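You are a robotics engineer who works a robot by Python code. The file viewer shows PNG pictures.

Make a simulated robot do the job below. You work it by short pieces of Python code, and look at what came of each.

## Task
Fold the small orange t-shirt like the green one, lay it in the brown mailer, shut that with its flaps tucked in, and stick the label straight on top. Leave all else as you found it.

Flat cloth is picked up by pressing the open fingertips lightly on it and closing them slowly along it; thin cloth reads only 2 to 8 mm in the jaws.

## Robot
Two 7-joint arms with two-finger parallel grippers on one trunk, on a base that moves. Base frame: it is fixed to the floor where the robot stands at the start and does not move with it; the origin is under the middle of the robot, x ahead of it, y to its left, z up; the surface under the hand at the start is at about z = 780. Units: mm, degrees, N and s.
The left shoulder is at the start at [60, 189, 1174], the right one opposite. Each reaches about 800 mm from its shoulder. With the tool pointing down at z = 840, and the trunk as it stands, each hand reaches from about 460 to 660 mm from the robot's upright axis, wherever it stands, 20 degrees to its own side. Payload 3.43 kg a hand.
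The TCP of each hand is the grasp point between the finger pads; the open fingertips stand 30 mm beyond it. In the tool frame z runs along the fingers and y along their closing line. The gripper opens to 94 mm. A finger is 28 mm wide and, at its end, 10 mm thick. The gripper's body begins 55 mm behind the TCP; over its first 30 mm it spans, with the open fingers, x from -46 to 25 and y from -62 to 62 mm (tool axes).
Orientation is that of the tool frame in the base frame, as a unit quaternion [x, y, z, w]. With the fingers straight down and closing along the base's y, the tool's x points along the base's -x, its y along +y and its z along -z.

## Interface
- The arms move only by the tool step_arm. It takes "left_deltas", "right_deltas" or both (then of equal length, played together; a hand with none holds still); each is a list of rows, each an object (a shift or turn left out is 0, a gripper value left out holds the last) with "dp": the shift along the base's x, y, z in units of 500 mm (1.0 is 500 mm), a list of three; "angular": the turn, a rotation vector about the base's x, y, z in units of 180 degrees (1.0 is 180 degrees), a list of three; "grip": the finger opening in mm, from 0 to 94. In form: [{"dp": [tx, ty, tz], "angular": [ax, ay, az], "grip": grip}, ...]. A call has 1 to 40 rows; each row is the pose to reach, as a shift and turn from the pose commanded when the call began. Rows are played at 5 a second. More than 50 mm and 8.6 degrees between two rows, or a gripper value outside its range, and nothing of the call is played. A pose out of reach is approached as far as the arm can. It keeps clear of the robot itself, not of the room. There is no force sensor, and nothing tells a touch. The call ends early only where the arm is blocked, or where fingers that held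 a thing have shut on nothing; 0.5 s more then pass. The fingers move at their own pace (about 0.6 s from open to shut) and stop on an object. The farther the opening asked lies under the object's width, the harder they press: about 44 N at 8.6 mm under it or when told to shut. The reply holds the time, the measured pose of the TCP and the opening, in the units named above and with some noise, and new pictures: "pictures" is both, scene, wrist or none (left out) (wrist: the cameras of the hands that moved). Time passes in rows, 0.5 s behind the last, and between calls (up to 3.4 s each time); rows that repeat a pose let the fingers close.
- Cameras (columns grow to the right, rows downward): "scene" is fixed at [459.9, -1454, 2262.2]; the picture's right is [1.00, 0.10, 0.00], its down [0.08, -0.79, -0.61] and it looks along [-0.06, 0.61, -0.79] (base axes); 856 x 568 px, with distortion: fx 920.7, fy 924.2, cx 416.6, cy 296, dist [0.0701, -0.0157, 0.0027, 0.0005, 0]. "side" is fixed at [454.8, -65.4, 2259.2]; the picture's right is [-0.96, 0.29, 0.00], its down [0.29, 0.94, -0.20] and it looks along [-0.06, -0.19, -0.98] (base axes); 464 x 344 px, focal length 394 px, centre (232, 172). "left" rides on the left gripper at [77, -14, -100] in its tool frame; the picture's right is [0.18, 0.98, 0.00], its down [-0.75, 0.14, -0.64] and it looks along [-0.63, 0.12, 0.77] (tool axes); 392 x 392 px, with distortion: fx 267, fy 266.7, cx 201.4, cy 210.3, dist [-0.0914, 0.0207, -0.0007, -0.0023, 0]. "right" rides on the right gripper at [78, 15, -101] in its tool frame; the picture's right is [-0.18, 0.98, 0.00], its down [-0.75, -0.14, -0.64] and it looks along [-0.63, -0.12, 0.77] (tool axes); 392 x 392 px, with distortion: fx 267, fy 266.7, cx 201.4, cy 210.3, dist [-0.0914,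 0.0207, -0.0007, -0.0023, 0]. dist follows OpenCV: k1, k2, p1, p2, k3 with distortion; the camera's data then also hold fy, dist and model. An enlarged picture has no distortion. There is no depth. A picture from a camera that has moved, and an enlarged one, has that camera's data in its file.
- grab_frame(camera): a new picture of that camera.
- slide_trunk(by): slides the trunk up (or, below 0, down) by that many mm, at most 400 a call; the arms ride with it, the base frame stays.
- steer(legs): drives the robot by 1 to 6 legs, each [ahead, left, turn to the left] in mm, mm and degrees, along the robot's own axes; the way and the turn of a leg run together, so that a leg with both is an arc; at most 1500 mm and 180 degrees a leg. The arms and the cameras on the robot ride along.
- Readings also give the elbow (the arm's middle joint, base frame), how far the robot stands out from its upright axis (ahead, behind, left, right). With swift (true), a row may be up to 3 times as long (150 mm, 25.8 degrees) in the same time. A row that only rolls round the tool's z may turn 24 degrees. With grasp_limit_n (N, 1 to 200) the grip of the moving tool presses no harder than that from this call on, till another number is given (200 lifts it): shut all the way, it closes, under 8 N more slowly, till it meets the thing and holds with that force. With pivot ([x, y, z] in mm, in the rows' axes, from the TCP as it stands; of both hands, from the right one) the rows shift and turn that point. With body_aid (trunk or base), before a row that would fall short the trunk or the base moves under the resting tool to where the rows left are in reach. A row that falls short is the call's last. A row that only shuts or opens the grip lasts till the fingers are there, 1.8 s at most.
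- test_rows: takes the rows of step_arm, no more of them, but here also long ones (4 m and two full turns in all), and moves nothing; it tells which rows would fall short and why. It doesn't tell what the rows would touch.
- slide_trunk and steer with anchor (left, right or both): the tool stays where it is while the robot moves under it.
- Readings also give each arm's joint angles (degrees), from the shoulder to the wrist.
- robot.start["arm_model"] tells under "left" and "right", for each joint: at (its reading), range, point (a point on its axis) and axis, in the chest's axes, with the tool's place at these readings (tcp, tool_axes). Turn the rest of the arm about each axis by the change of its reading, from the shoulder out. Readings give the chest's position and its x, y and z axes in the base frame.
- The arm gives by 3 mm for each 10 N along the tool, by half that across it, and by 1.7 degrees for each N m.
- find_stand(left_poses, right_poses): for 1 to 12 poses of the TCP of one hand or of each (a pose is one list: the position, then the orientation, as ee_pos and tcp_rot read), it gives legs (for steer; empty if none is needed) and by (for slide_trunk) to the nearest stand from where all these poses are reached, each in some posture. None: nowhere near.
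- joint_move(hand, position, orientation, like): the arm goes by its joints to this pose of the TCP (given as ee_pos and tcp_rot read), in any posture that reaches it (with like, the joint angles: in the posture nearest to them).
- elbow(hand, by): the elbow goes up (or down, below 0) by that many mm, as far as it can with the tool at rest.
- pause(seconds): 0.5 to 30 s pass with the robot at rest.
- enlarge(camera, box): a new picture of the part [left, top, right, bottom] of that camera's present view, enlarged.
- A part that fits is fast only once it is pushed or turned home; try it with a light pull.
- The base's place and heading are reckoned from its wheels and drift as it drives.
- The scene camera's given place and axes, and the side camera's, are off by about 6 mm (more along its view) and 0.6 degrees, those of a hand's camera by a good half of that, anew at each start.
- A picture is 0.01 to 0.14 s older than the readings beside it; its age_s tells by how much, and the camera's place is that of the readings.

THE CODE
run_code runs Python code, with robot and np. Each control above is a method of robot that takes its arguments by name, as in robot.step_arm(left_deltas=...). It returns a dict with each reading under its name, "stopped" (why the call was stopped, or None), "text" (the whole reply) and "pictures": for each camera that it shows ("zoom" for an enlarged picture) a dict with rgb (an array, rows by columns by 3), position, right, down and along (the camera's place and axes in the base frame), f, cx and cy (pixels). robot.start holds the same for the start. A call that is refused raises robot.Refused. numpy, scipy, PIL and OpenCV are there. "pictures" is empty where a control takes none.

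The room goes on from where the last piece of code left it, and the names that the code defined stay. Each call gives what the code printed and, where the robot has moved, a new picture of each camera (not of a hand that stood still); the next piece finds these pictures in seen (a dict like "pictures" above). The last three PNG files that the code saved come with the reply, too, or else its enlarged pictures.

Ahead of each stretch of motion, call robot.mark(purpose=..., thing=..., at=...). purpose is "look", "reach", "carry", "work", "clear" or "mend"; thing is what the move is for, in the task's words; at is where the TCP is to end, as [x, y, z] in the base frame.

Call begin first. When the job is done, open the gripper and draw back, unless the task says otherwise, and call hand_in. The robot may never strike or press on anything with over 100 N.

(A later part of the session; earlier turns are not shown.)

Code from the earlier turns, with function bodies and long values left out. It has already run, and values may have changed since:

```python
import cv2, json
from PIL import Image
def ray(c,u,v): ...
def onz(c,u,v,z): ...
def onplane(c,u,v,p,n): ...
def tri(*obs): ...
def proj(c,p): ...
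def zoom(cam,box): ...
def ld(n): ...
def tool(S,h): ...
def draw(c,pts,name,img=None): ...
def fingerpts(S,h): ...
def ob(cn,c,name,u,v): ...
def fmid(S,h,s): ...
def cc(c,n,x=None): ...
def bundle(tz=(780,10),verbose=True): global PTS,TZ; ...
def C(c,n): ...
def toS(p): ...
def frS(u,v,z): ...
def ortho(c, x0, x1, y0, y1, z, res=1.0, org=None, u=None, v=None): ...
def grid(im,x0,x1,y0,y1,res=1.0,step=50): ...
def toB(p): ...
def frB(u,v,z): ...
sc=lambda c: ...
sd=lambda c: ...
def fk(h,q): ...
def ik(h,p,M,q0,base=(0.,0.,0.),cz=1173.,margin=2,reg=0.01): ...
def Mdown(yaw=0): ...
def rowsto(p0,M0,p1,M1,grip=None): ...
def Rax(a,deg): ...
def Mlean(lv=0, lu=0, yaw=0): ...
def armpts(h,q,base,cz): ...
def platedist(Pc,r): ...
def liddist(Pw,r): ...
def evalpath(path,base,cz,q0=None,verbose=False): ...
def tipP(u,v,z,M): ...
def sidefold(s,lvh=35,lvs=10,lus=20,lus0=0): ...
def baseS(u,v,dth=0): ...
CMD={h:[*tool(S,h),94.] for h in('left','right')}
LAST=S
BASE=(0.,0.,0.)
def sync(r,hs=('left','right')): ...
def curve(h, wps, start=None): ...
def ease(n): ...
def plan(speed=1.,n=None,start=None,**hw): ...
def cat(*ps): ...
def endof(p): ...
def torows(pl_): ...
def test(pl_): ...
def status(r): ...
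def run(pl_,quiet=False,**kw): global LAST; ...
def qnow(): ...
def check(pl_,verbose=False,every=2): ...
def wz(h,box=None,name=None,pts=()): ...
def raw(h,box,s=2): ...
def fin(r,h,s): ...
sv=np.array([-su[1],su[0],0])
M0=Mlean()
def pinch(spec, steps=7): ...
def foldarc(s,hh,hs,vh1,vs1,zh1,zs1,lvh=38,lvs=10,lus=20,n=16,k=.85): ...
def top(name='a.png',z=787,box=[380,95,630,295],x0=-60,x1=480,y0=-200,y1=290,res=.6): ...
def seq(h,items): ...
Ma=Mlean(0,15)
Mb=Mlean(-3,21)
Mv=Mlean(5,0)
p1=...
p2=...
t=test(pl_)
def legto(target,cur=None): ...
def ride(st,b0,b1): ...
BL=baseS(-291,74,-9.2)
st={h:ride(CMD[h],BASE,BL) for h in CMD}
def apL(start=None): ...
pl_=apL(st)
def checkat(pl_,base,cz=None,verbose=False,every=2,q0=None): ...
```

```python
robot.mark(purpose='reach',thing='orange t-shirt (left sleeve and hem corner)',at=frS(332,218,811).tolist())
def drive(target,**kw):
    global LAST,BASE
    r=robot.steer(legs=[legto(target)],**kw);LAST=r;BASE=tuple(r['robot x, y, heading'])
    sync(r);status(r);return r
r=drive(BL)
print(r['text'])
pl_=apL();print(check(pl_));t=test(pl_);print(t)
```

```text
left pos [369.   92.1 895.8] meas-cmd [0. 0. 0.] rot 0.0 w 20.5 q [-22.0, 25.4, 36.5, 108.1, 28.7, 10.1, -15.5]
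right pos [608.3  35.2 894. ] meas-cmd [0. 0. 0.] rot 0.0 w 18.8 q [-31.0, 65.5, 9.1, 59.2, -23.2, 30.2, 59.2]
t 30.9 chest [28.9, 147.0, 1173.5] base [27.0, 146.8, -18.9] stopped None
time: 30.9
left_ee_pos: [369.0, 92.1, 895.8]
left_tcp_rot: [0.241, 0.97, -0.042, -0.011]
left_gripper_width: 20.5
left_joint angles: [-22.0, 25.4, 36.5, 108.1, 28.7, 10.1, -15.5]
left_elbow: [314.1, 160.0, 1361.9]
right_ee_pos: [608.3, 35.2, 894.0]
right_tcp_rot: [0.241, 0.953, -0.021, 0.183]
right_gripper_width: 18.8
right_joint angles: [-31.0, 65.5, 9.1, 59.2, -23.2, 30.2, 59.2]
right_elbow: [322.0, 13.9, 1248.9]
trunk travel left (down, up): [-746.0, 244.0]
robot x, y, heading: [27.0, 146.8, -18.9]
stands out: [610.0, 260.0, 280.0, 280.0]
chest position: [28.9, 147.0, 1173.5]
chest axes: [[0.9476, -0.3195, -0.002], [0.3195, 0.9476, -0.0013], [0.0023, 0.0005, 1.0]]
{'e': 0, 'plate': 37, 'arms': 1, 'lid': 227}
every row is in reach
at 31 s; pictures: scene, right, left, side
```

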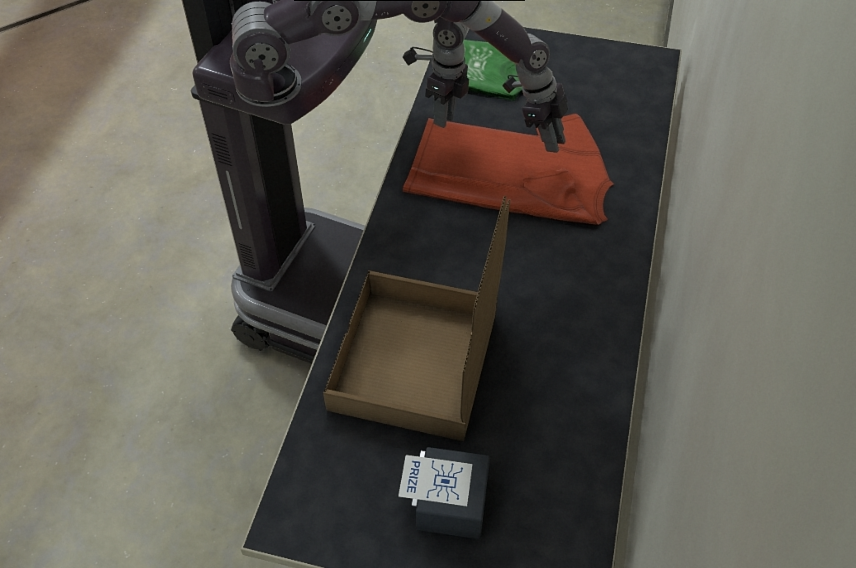

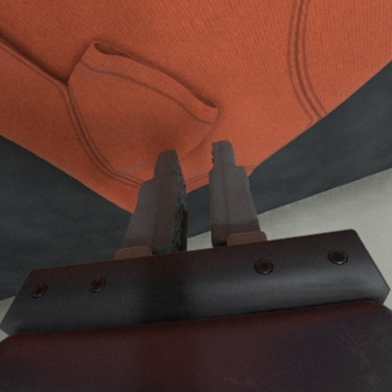

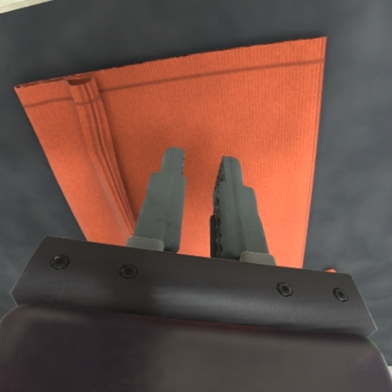

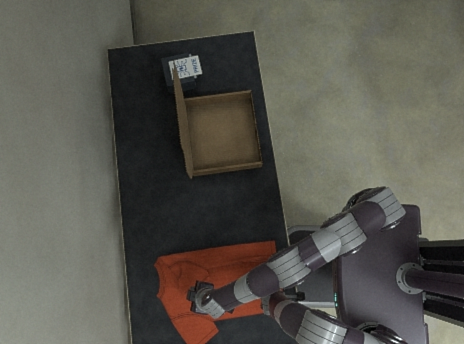

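```python
print('hemL by left cam',toS(onz(cc(seen['left'],'left'),327,37,784)),'fold corner',toS(onz(cc(seen['left'],'left'),14,87,788)))
z=zoom('scene',[410,85,590,175]);draw(sc(z),fingerpts(LAST,'left')+fingerpts(LAST,'right'),'a.png')
r=run(pl_)
wl=cc(raw('left',[100,60,300,260]),'left');wr=cc(raw('right',[100,60,300,260]),'right')
draw(wl,[frS(u,v,785) for u,v in[(335,260),(300,230),(350,230),(350,200)]],'b.png');draw(wr,[frS(u,v,785) for u,v in[(0,162),(0,130),(50,162)]],'c.png')
```

```text
hemL by left cam [  2.3 158.5 784. ] fold corner [  2.9 -85.1 788. ]
left pos [665.1 190.9 835.7] meas-cmd [ 0.1 -1.1 -0.3] rot 0.3 w 32.0 q [6.0, 73.6, 8.6, 52.0, -0.2, 45.9, 3.3]
right pos [346.9 166.  836.5] meas-cmd [ 0.1 -0.4  0.5] rot 0.2 w 28.1 q [-52.7, 52.0, 17.4, 95.9, -0.4, 14.7, 43.7]
t 35.1 chest [28.9, 147.0, 1173.5] base [26.9, 146.8, -18.9] stopped None
at 35 s; pictures: scene, right, left, side, a.png, b.png, c.png
```

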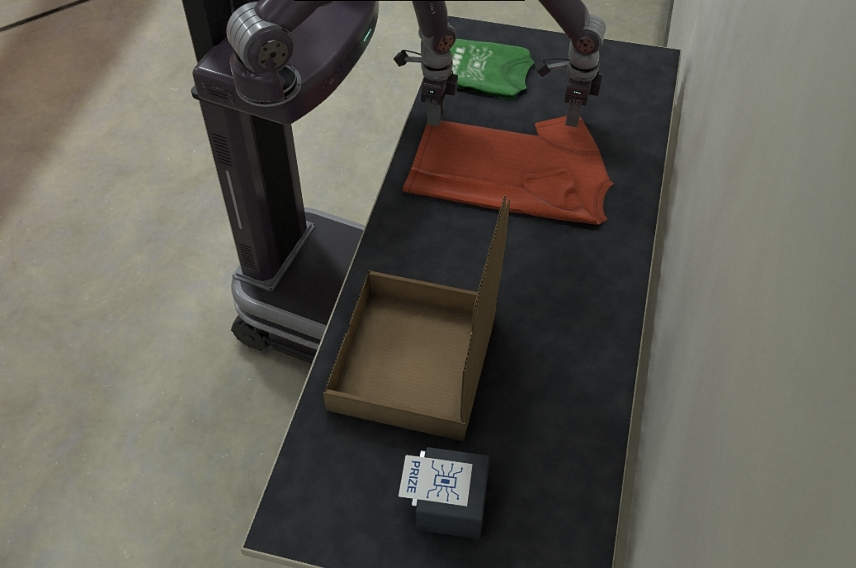

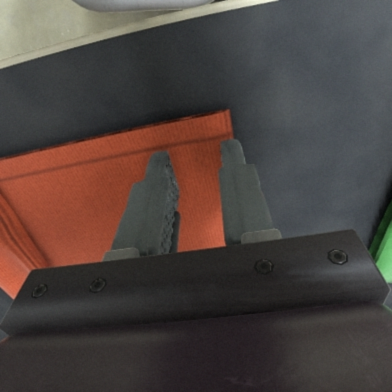

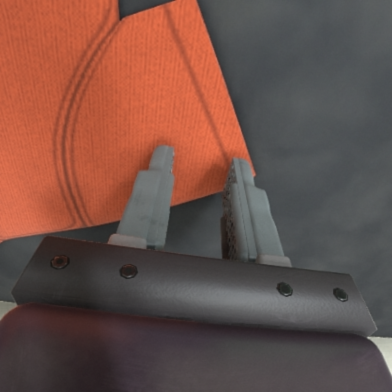

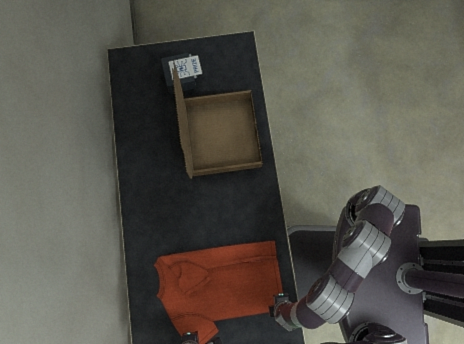

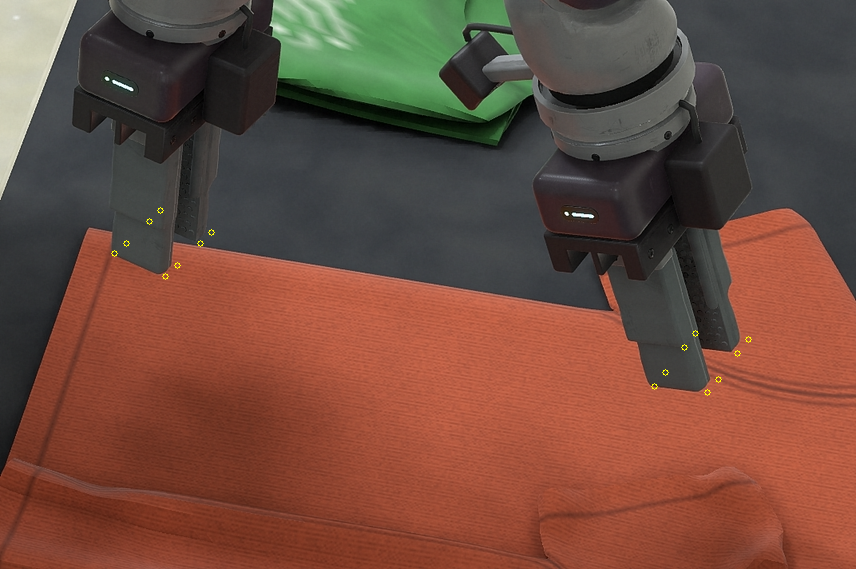

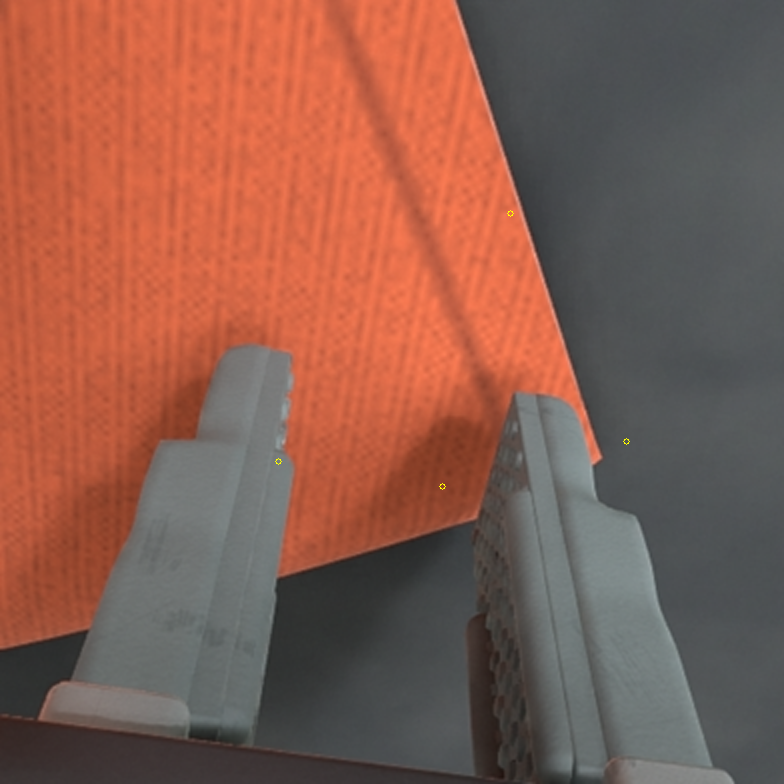

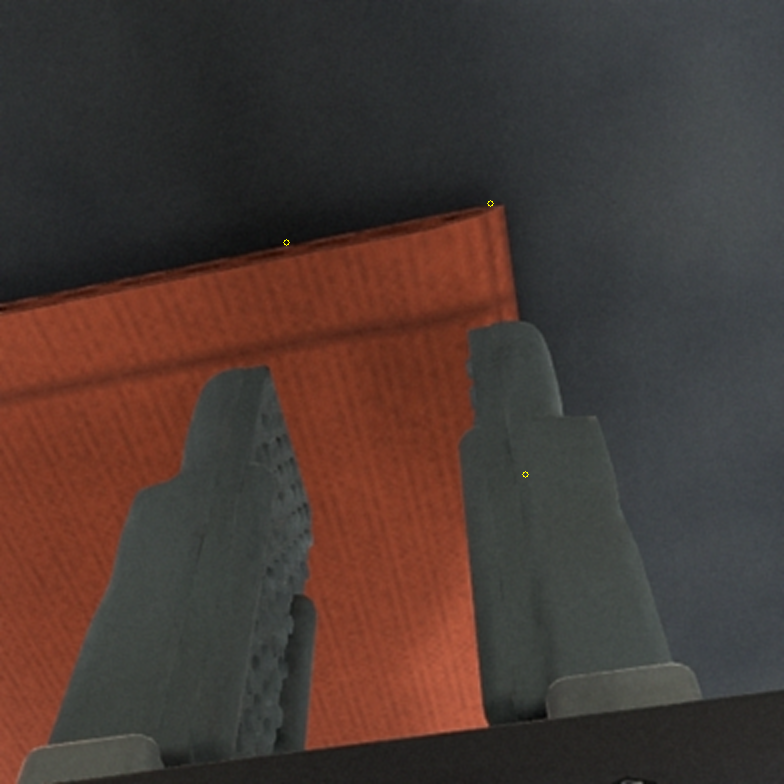

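```python
p1=plan(n=4,left=[(frS(333,220,811),M0,32)],right=[(frS(22,145,811),M0,28)])
keep={h:list(CMD[h]) for h in CMD}
for h in CMD: CMD[h]=list(p1[h][-1])
p2=pinch({'left':(-sv*14,.5),'right':(-sv*12,.5)},steps=7)
CMD.update(keep)
robot.mark(purpose='work',thing='orange t-shirt (pinch left sleeve and hem corner)',at=p2['left'][-1][0].tolist())
r=run(cat(p1,p2))
Image.fromarray(np.hstack([raw('left',[120,90,280,250])['rgb'],raw('right',[120,90,280,250])['rgb']])).save('c.png')
def foldarc2(s,hh,hs,vh1,vs1,zh1,zs1,lvh=40,lvs=11,lus=20,n=16,k=.75,du=5):
    out={hh:[],hs:[]}
    for h,v1,z1,lv,lu,d in((hh,vh1,zh1,lvh,0,0),(hs,vs1,zs1,lvs,lus,du)):
        p,M,g=CMD[h];t0=toS(p+30*M[:,2]);c=(t0[1]+v1)/2;rr=(t0[1]-v1)/2
        for t in ease(n):
            th=np.pi*t;Mi=Mlean(-s*lv*t,lu*min(1,t*1.2))
            out[h].append((tipP(t0[0]+d*t,c+rr*np.cos(th),785+k*abs(rr)*np.sin(th)+(z1-785)*t,Mi),Mi,0))
    return out
if min(r['left_gripper_width'],r['right_gripper_width'])>1.5:
    fa=foldarc2(1,'right','left',70,16,799,806,k=.8)
    print(check(fa));t=test(fa);print(t)
    if t.startswith('every'):
        robot.mark(purpose='work',thing='orange t-shirt (fold left side in)',at=fa['left'][-1][0].tolist())
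        r=run(fa)
        top(z=785)
        Image.fromarray(cv2.resize(zoom('side',[145,230,295,330])['rgb'],None,fx=2,fy=2,interpolation=cv2.INTER_CUBIC)).save('b.png')
```

```text
left pos [665.4 180.2 817. ] meas-cmd [1.3 0.2 5.5] rot 0.3 w 2.0 q [4.9, 78.1, 7.5, 48.0, -0.1, 46.2, 4.5]
right pos [345.2 158.1 814. ] meas-cmd [-0.2  0.6  2.5] rot 0.4 w 2.0 q [-51.7, 54.9, 18.6, 94.3, -1.3, 11.8, 43.5]
t 38.2 chest [27.3, 147.7, 1173.4] base [26.9, 146.7, -18.9] stopped None
{'e': 0, 'plate': 40, 'arms': 11, 'lid': 245}
every row is in reach
left pos [627.1 -13.3 834.4] meas-cmd [-0.6 -1.2  0.7] rot 0.3 w 2.0 q [-21.6, 76.3, 9.5, 48.6, -32.7, 38.1, 53.6]
right pos [332.5  75.4 822.2] meas-cmd [ 0.2 -0.9  0.2] rot 0.2 w 1.7 q [-18.2, 22.7, 84.8, 61.7, 85.6, 39.4, -73.0]
t 42.6 chest [28.3, 145.5, 1173.7] base [26.9, 146.8, -18.9] stopped None
at 43 s; pictures: scene, right, left, side, c.png, a.png, b.png
```

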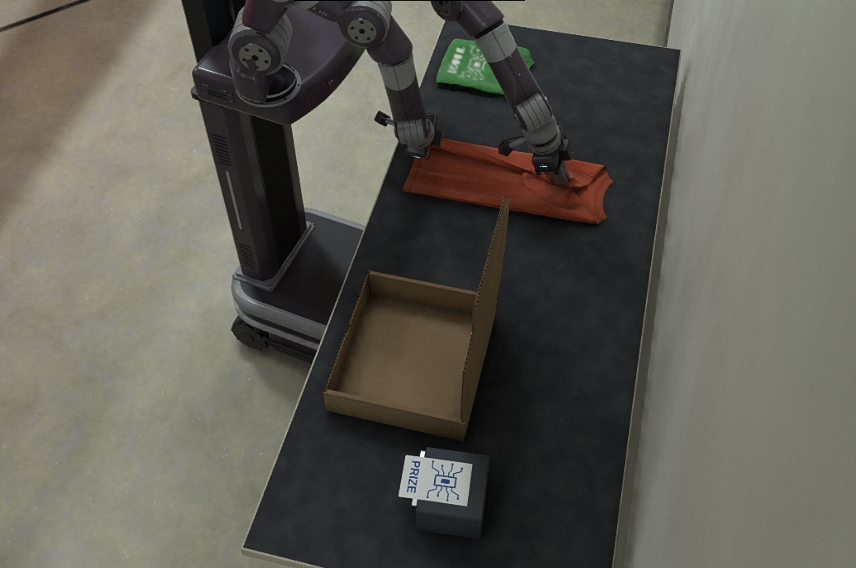

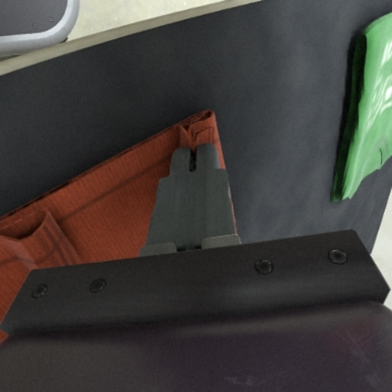

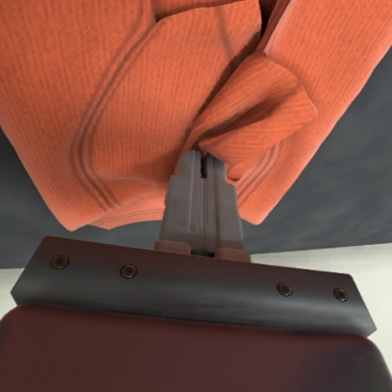

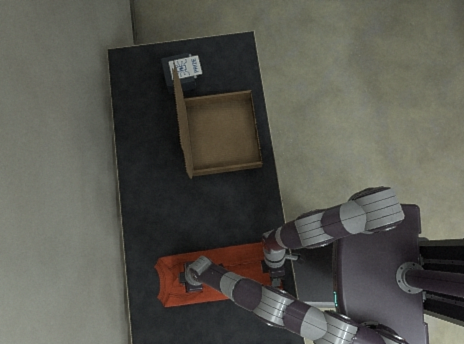

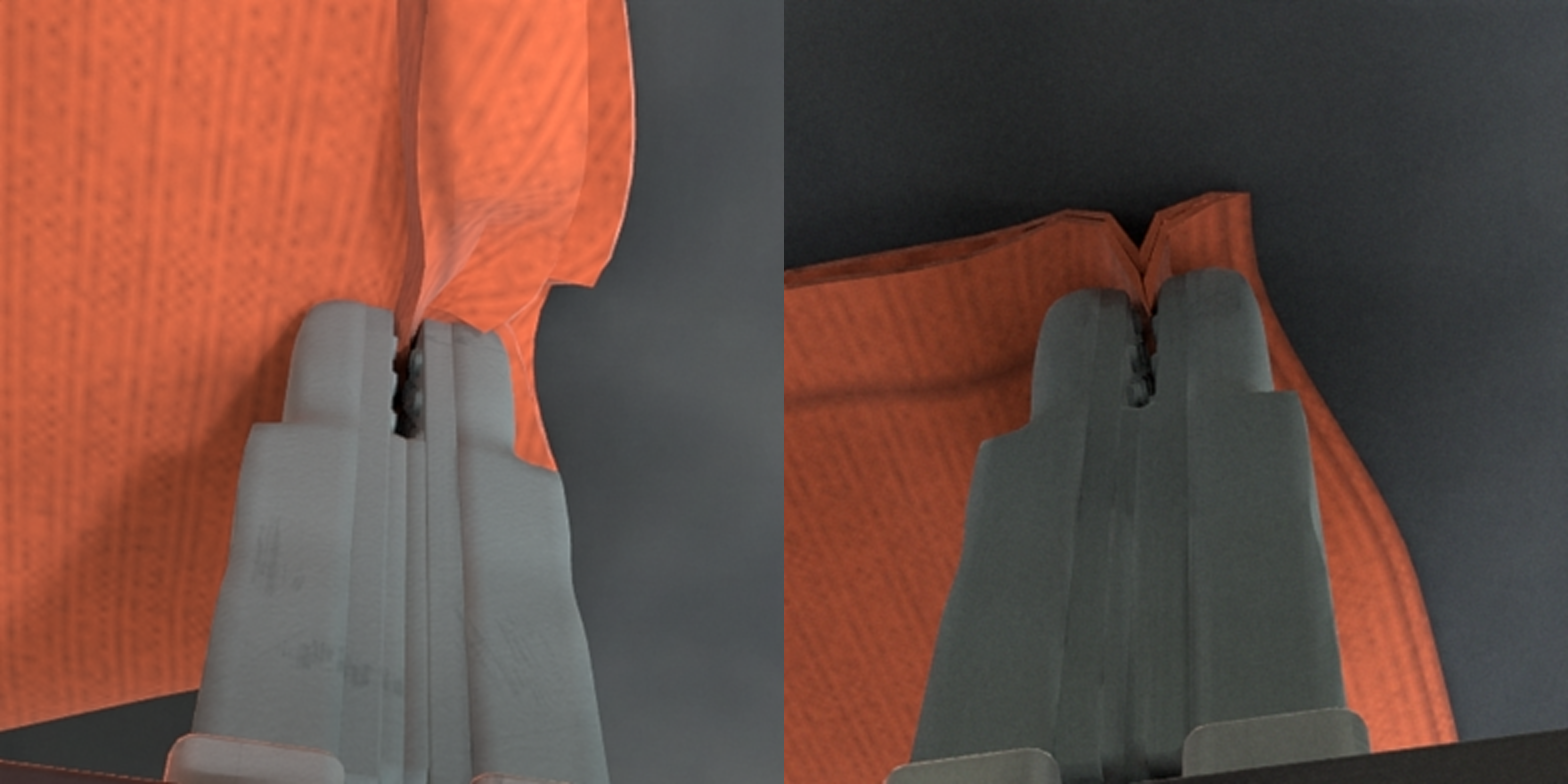

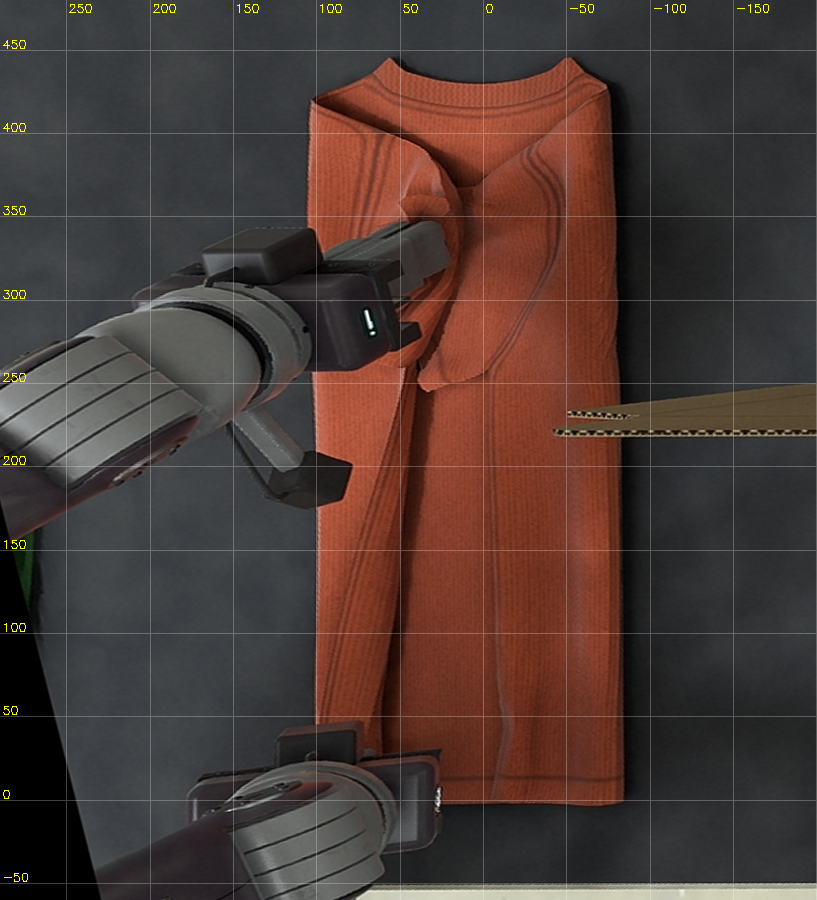

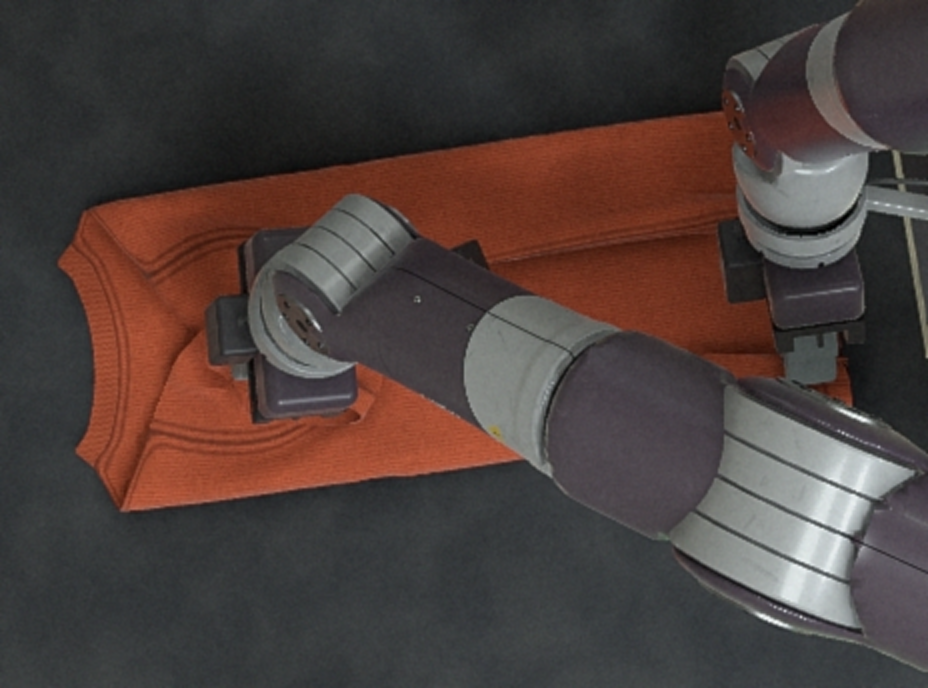

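```python
Ll=[(338,12,805,Mlean(-10,20),0),(338,6,804,Mlean(-9,21),0),(338,2,803,Mlean(-8,21),9),(338,-6,802,Mlean(-7,22),9),(338,-17,802,Mlean(-5,22),12),(338,-28,804,Mlean(-3,22),12),(338,-35,815,Mlean(-2,21),12),(337,-28,836,Mlean(-1,20),12),(336,0,850,Mlean(0,18),8),(335,35,852,Mlean(0,16),4),(335,60,845,Mlean(0,15),4)]
Rr=[(22,69,799,Mlean(-40),0),(22,68,799,Mlean(-40),0),(22,66,799,Mlean(-39),9),(22,60,798,Mlean(-37),9),(22,52,798,Mlean(-34),12),(22,43,799,Mlean(-30),12),(23,37,808,Mlean(-25),12),(26,40,824,Mlean(-20),12),(29,54,835,Mlean(-15),8),(32,70,838,Mlean(-10),4),(34,80,832,Mlean(-6),4)]
pl_={'right':seq('right',Rr),'left':seq('left',Ll)}
print(check(pl_));t=test(pl_);print(t)
if t.startswith('every'):
    robot.mark(purpose='work',thing='orange t-shirt (let go of the left side and smooth it)',at=pl_['left'][-1][0].tolist())
    r=run(pl_)
    top(z=785)
    Image.fromarray(np.hstack([raw('left',[40,0,340,300])['rgb'],raw('right',[80,40,300,260])['rgb']])).save('b.png')
```

```text
{'e': 0, 'plate': 48, 'arms': 5, 'lid': 219}
every row is in reach
left pos [634.7  35.9 874.1] meas-cmd [-0.4 -0.9  0.1] rot 0.2 w 4.3 q [-12.3, 62.7, 12.9, 62.8, -12.1, 28.0, 31.6]
right pos [348.7 100.2 861.6] meas-cmd [ 0.4  0.  -0.2] rot 0.0 w 4.6 q [-40.8, 42.9, 21.6, 105.8, 38.1, 8.2, -6.3]
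t 45.8 chest [28.7, 146.3, 1173.6] base [26.9, 146.8, -18.9] stopped None
at 46 s; pictures: scene, right, left, side, a.png, b.png
```

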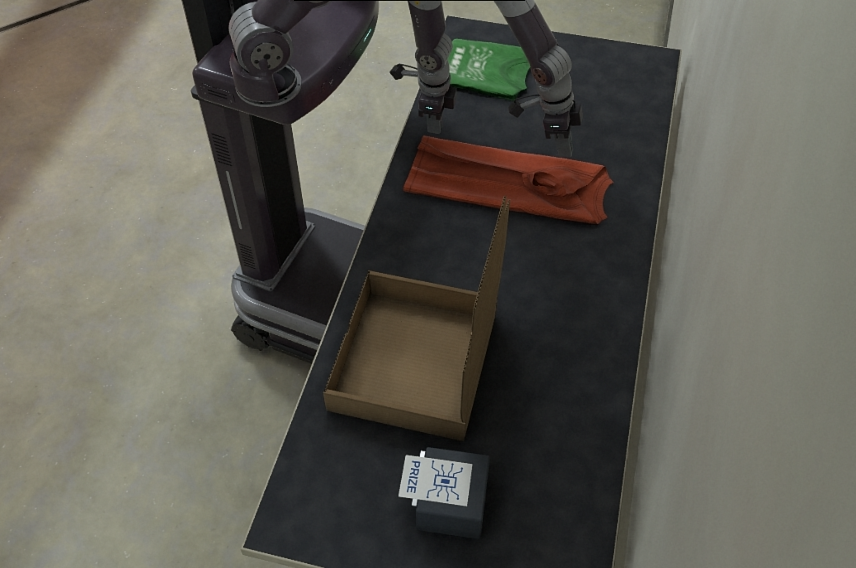

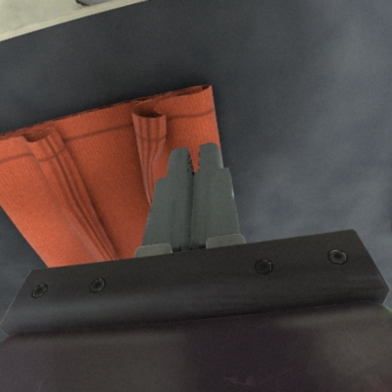

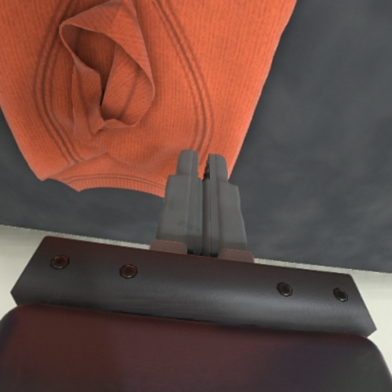

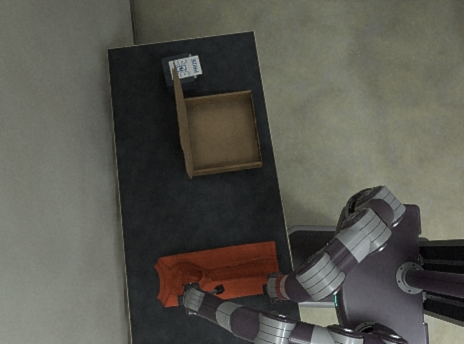

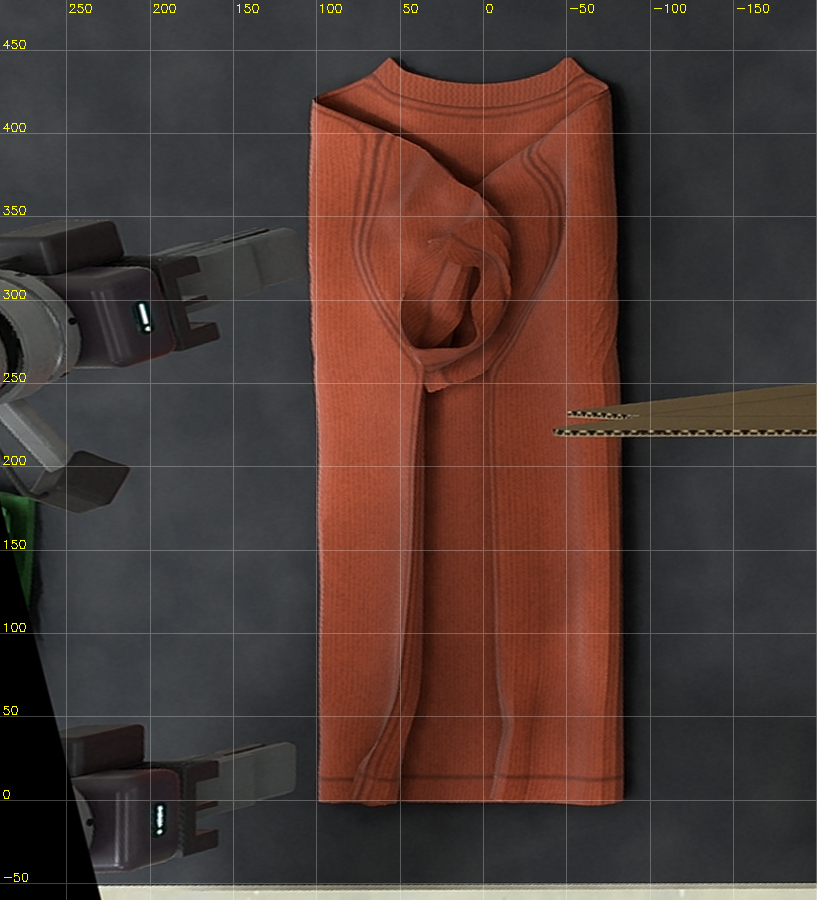

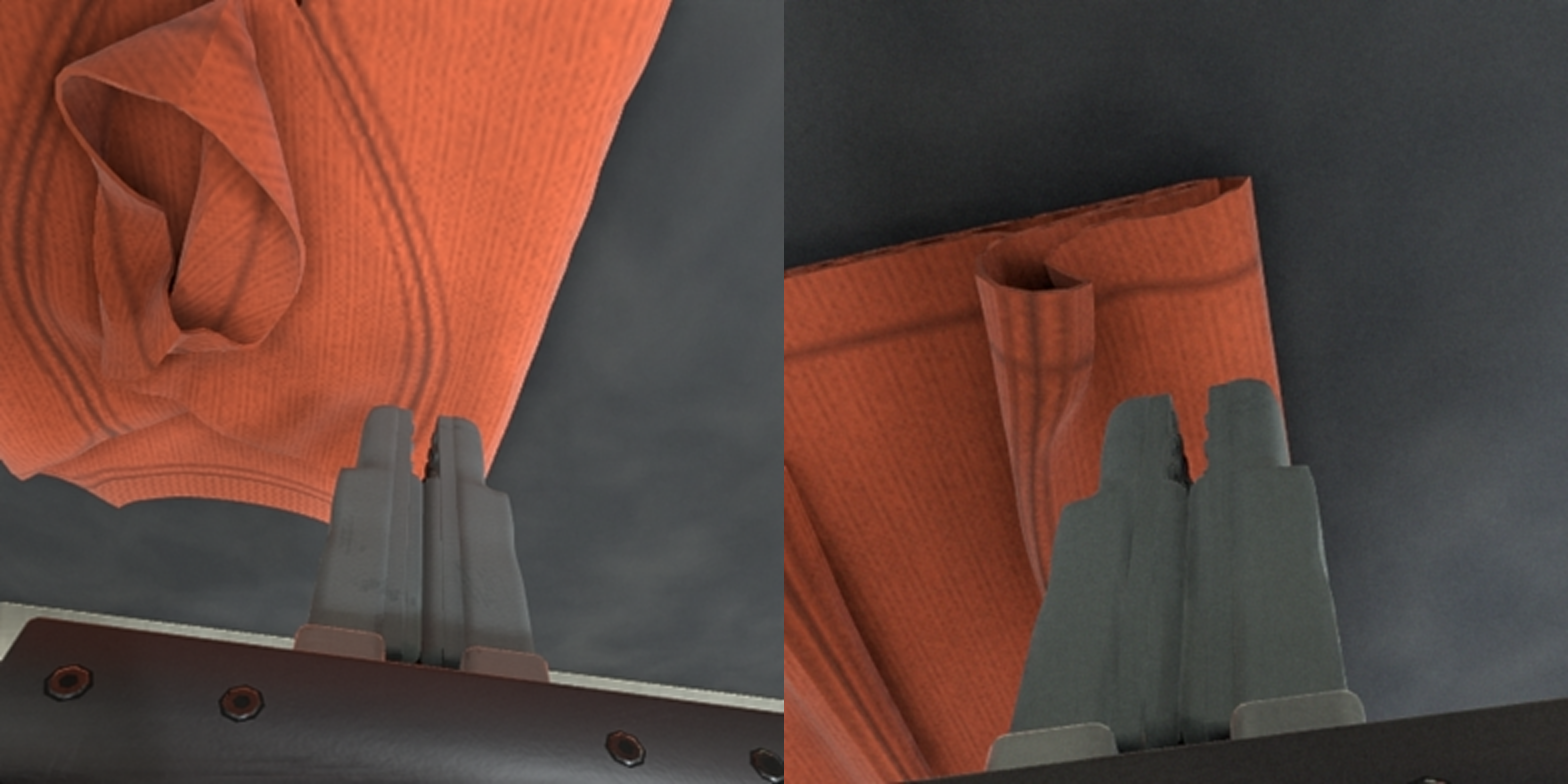

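```python
Ma=Mlean(0,15);Mb=Mlean(3,21);Mv=Mlean(-5,0)
p1=plan(n=4,left=[(tipP(328,60,801,Ma),Ma,4)],right=[(tipP(26,84,793,Mv),Mv,4)])
p2=plan(speed=.4,start=endof(p1),left=[(tipP(322,40,799,Ma),Ma),(tipP(311,-5,798.5,Mb),Mb),(tipP(301,-45,799.5,Mb),Mb),(tipP(296,-56,815,Mb),Mb),(tipP(285,-50,850,Mb),Mb)],
   right=[(tipP(26,66,790,Mv),Mv),(tipP(26,45,789.5,Mv),Mv),(tipP(26,20,790,Mv),Mv),(tipP(28,8,808,Mv),Mv),(tipP(36,-25,840,Mv),Mv)])
p3=plan(speed=.8,start=endof(p2),left=[(frS(220,40,890),Mlean(2,10)),(frS(120,76,870),M0),(frS(75,76,838),M0)],right=[(frS(55,-70,875),M0),(frS(75,-66,860),M0),(frS(75,-62,838),M0)])
pl_=cat(p1,p2,p3);print(len(pl_['left']),check(pl_,every=1));t=test(pl_);print(t)
if t.startswith('every'):
    robot.mark(purpose='work',thing='orange t-shirt (stroke the left cuff and hem edge flat)',at=pl_['left'][-1][0].tolist())
    r=run(pl_)
    top(z=785)
    Image.fromarray(zoom('scene',[390,130,620,250])['rgb']).save('b.png')
```

```text
26 {'e': 0, 'plate': 47, 'arms': -9, 'lid': 203}
every row is in reach
left pos [388.9  91.5 838.2] meas-cmd [ 0.3 -1.3  0.2] rot 0.2 w 4.3 q [-22.7, 38.4, 35.5, 99.9, -0.9, 6.0, 33.2]
right pos [366.3 -44.  838.5] meas-cmd [-0.3 -0.5  0.5] rot 0.2 w 4.0 q [-20.0, 52.1, 11.5, 111.1, -0.8, 5.2, 11.3]
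t 51.9 chest [28.0, 145.8, 1173.7] base [26.9, 146.8, -18.9] stopped None
at 52 s; pictures: scene, right, left, side, a.png, b.png
```

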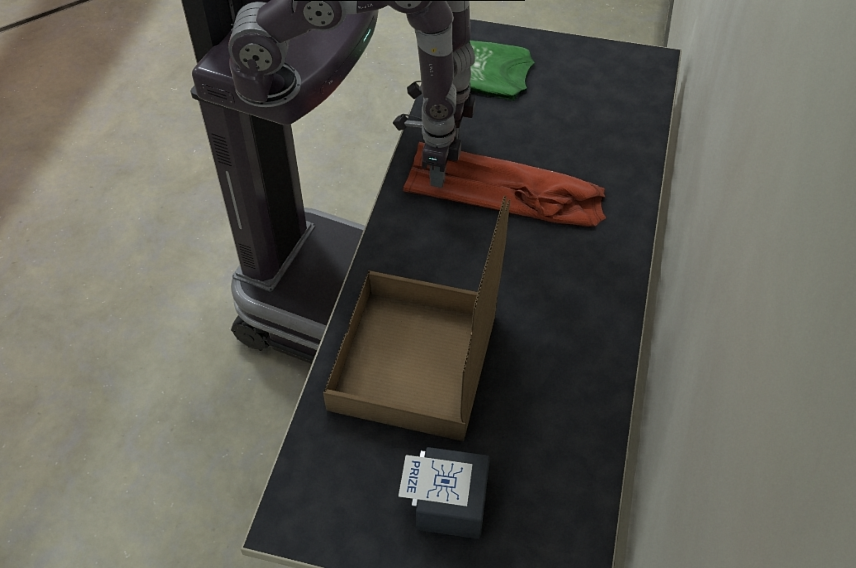

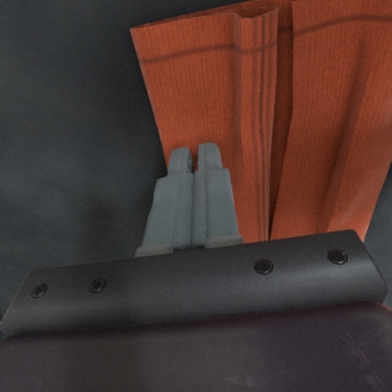

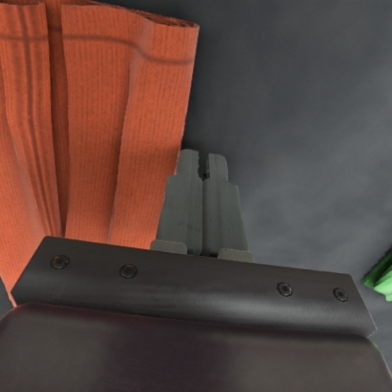

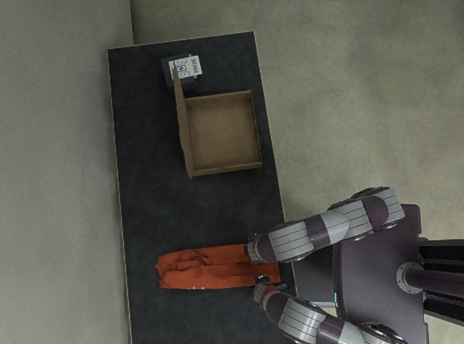

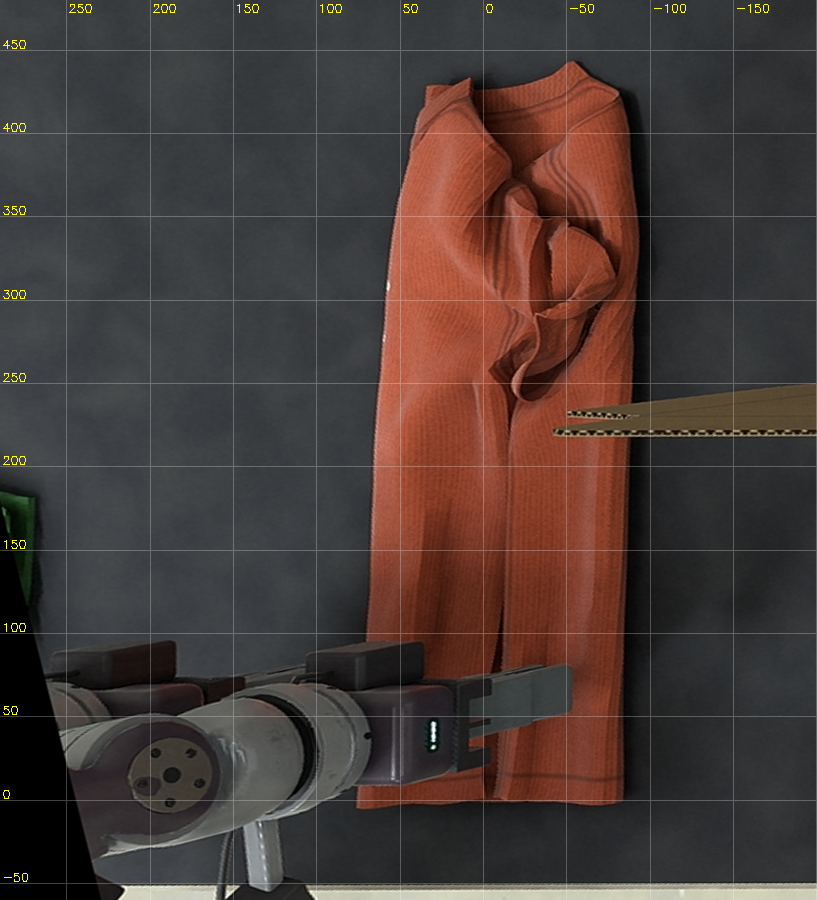

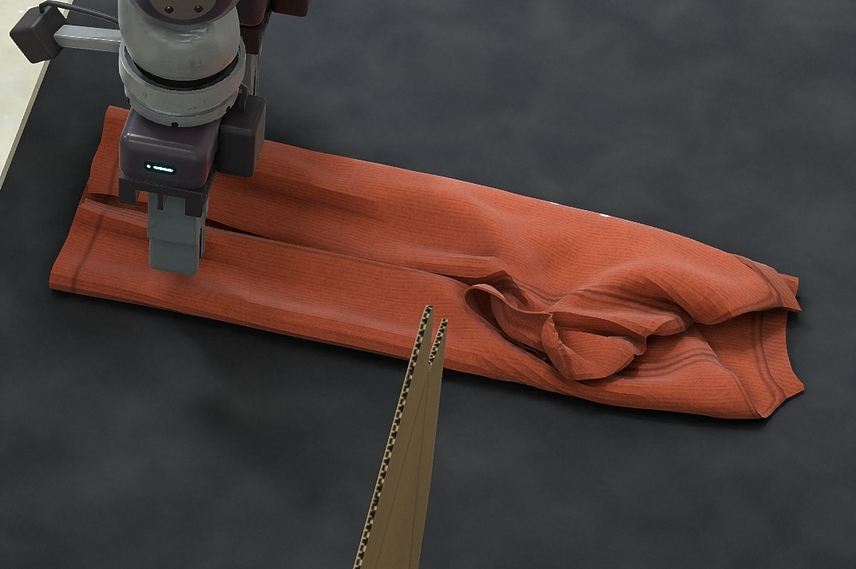

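```python
zA=zoom('scene',[495,160,615,240]);Image.fromarray(zA['rgb']).save('a.png')
zB=raw('side',[150,238,230,298]);Image.fromarray(zB['rgb']).save('b.png')
Image.fromarray(np.hstack([grid(ortho(sd(zB),200,470,-130,110,795,.4),200,470,-130,110,.4),grid(ortho(sc(zA),200,470,-130,110,795,.4),200,470,-130,110,.4)])).save('c.png')
```

```text
at 52 s; pictures: a.png, b.png, c.png
```

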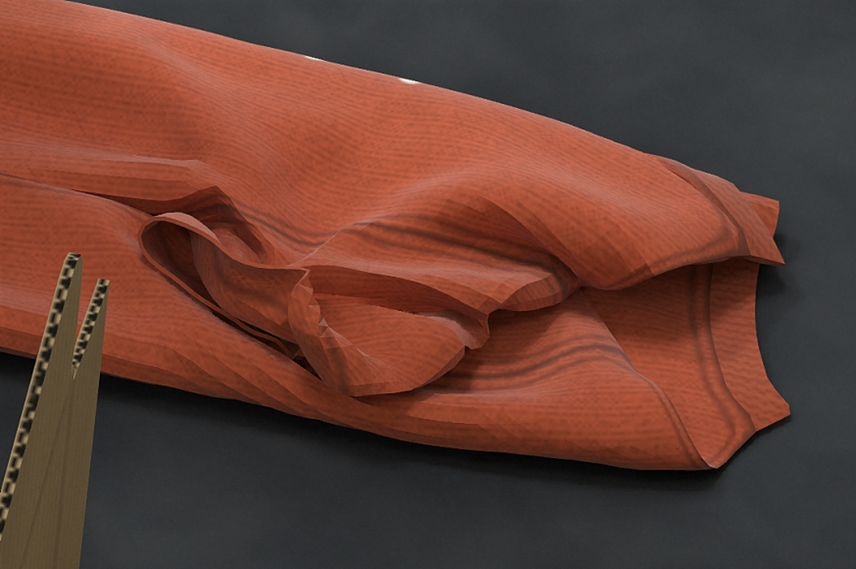

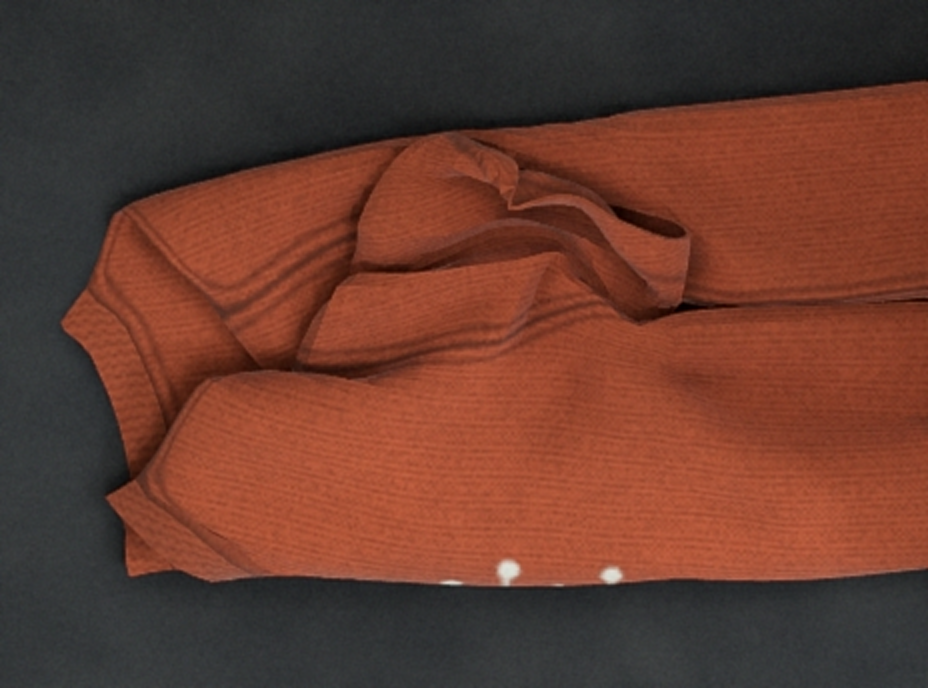

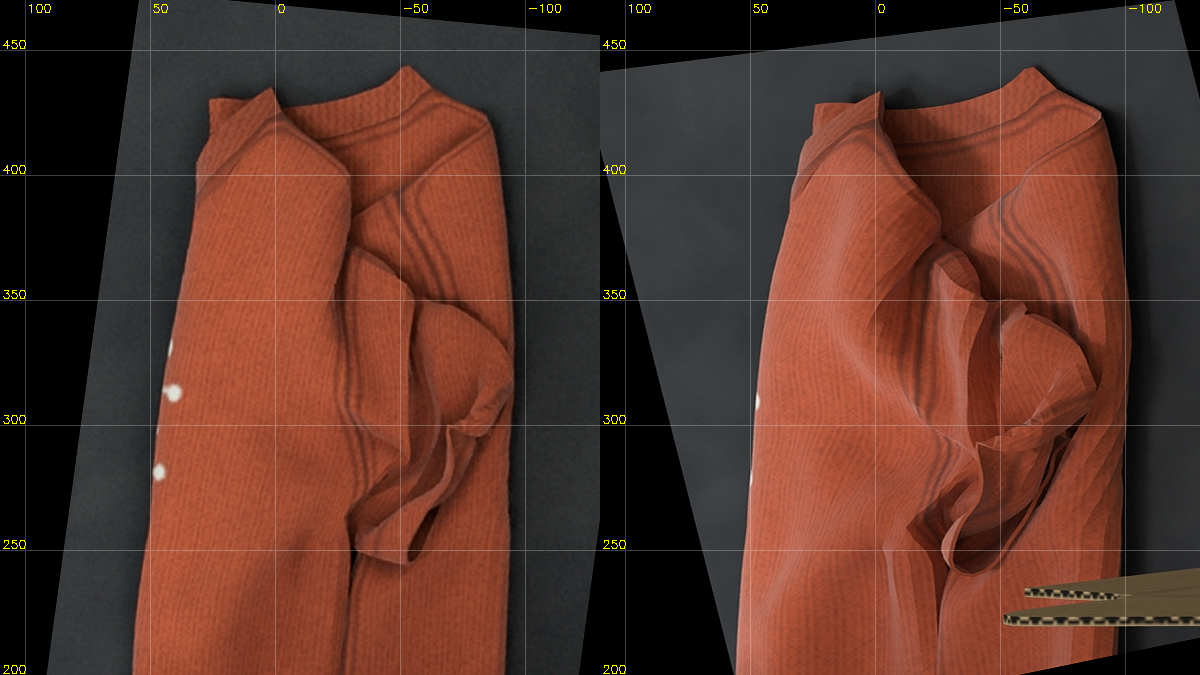

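```python
for k,(a_,b_) in {'tip':((308,268),(513,206)),'lowcorner':((143,232),(690,238)),'outer':((365,396),(455,135)),'neckR':((790,414),(63,324)),'neckL':((783,264),(107,497)),'sleeveroot':((490,315),(357,272))}.items():
    p,e=tri((sc(zA),*a_),(sd(zB),*b_));print(k,toS(p),e)
cl=cc(seen['left'],'left');cr=cc(seen['right'],'right')
print([toS(onz(cr,*uv,790)) for uv in [(130,27),(232,12),(278,8),(294,2)]])
print([toS(onz(cl,*uv,790)) for uv in [(198,26),(62,5),(140,14),(48,3)]])
Mc=Mlean(0,17,-10)
pl_=plan(speed=.8,left=[(frS(130,70,890),Mlean(0,5),16),(frS(230,10,895),Mlean(0,14,-5),26),(tipP(285,-64,848,Mc),Mc,30)],right=[(frS(50,-60,865),Mlean(-4),10),(frS(28,-30,865),Mlean(-4),18),(frS(22,16,842),M0,26)])
print(len(pl_['left']),check(pl_,every=1));t=test(pl_);print(t)
```

```text
tip [295.3 -69.5 826. ] [0.3, 0.3]
lowcorner [243.1 -52.3 810.5] [0.3, 0.3]
outer [316.4 -93.5 800.3] [2.7, 2.7]
neckR [444.7 -52.6 783.6] [0.7, 0.7]
neckL [434.5   1.8 791. ] [1.0, 1.0]
sleeveroot [349.3 -55.8 805.4] [0.9, 0.9]
[array([  2.8, -82. , 790. ]), array([  6. , -32.7, 790. ]), array([  7.9, -11. , 790. ]), array([  6.7,  -3.4, 790. ])]
[array([  5.3,  61. , 790. ]), array([  7.3,  -3. , 790. ]), array([  5.2,  33.4, 790. ]), array([  7.5,  -9.5, 790. ])]
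10 {'e': 0, 'plate': 47, 'arms': -62, 'lid': 192}
every row is in reach
at 52 s; pictures: scene, side
```

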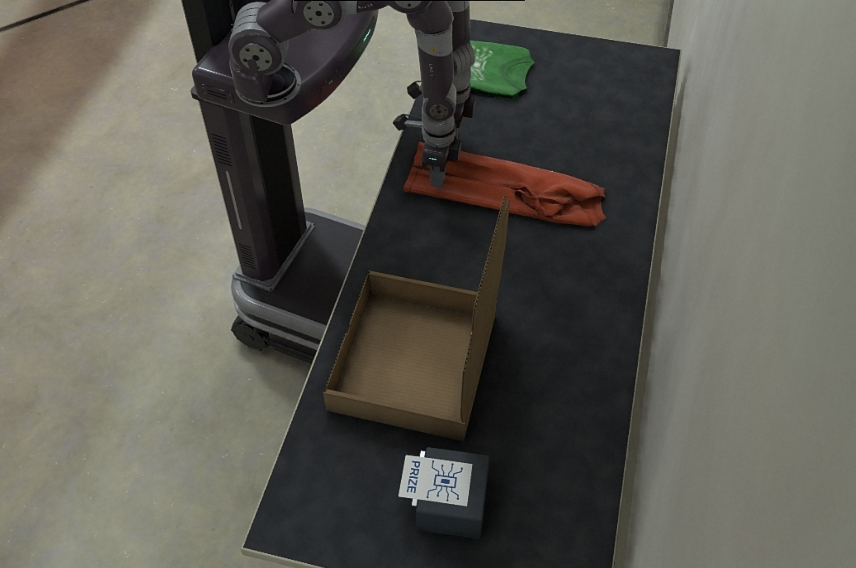

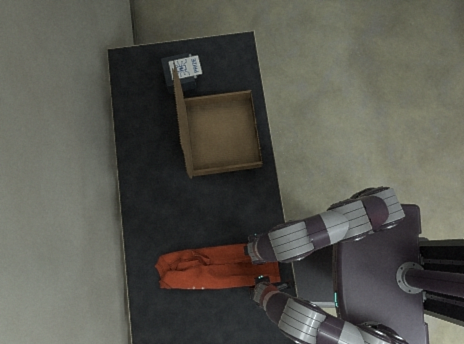

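```python
def armgap(path,base=None,cz=None):
    q=qnow();out=[]
    for st in path:
        A={}
        for h,(p,M) in st.items():
            q[h],e=ik(h,p,M,q[h],base or BASE,cz or LAST['chest position'][2]);A[h]=armpts(h,q[h],base or BASE,cz or LAST['chest position'][2])+(e,)
        D=np.linalg.norm(A['left'][0][:,None]-A['right'][0][None],axis=2)-A['left'][2][:,None]-A['right'][2][None]
        i,j=np.unravel_index(D.argmin(),D.shape);out.append((round(D.min()),int(i//4),int(j//4),round(A['left'][3]),round(A['right'][3])))
    return out
print(armgap([{h:pl_[h][i][:2] for h in pl_} for i in range(10)]))
for lv,lu,rv in [(0,17,0),(0,10,0),(-10,17,0),(-15,22,0),(0,17,-10),(0,17,-20),(-10,17,-15),(10,10,-15),(-10,20,-25)]:
    M1=Mlean(lv,lu,-10);M2=Mlean(rv)
    print(lv,lu,rv,armgap([{'left':(tipP(285,-64,806,M1),M1),'right':(tipP(22,14,788,M2),M2)}]))
```

```text
[(6, 8, 8, 0, 0), (14, 8, 8, 0, 0), (34, 8, 8, 0, 0), (48, 7, 8, 0, 0), (36, 7, 5, 0, 0), (28, 2, 2, 0, 0), (-2, 2, 2, 0, 0), (-31, 1, 2, 0, 0), (-54, 1, 2, 0, 0), (-62, 1, 2, 0, 0)]
0 17 0 [(-67, 1, 2, 0, 0)]
0 10 0 [(-55, 1, 2, 0, 0)]
-10 17 0 [(-73, 1, 2, 0, 0)]
-15 22 0 [(-80, 1, 3, 0, 0)]
0 17 -10 [(2, 1, 2, 0, 0)]
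0 17 -20 [(37, 1, 2, 0, 0)]
-10 17 -15 [(4, 1, 2, 0, 0)]
10 10 -15 [(51, 1, 2, 0, 0)]
-10 20 -25 [(26, 1, 2, 0, 0)]
at 52 s; pictures: none, as the robot has not moved
```

```python
Mc=Mlean(10,8,-10)
pl_=plan(speed=.8,left=[(frS(130,90,885),Mlean(4,3),16),(tipP(262,10,868,Mc),Mc,34)],right=[(frS(50,-55,865),Mlean(-4),10),(frS(28,-25,862),Mlean(-4),18),(frS(24,20,840),M0,26)])
print(armgap([{h:pl_[h][i][:2] for h in pl_} for i in range(len(pl_['left']))]));t=test(pl_);print(t)
if t.startswith('every'):
    robot.mark(purpose='mend',thing='orange t-shirt (take the left flap again by hem corner and cuff)',at=pl_['right'][-1][0].tolist())
    r=run(pl_)
    wl=cc(raw('left',[0,0,300,300]),'left');wr=cc(raw('right',[90,50,310,270]),'right')
    draw(wl,[frS(295,-69.5,826),frS(243,-52,810)],'a.png');draw(wr,[frS(u,v,790) for u in(10,38) for v in(-3,7,33,43)],'b.png')
```

```text
[(7, 8, 8, 0, 0), (20, 8, 8, 0, 0), (44, 8, 8, 0, 0), (71, 7, 8, 0, 0), (66, 7, 8, 0, 0), (55, 7, 4, 0, 0), (36, 2, 2, 0, 0), (19, 1, 2, 0, 0), (12, 1, 2, 0, 0)]
every row is in reach
left pos [559.6   3.1 897.3] meas-cmd [ 0.2 -0.5  0. ] rot 0.1 w 34.0 q [-15.3, 49.4, 22.3, 71.4, 12.7, 25.8, 4.7]
right pos [328.9  45.3 839.9] meas-cmd [-0.5 -0.3 -0.1] rot 0.1 w 27.1 q [-36.4, 55.7, 3.0, 121.3, 37.3, -0.1, -10.2]
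t 54.5 chest [28.3, 146.1, 1173.7] base [26.9, 146.8, -18.9] stopped None
at 54 s; pictures: scene, right, left, side, a.png, b.png
```

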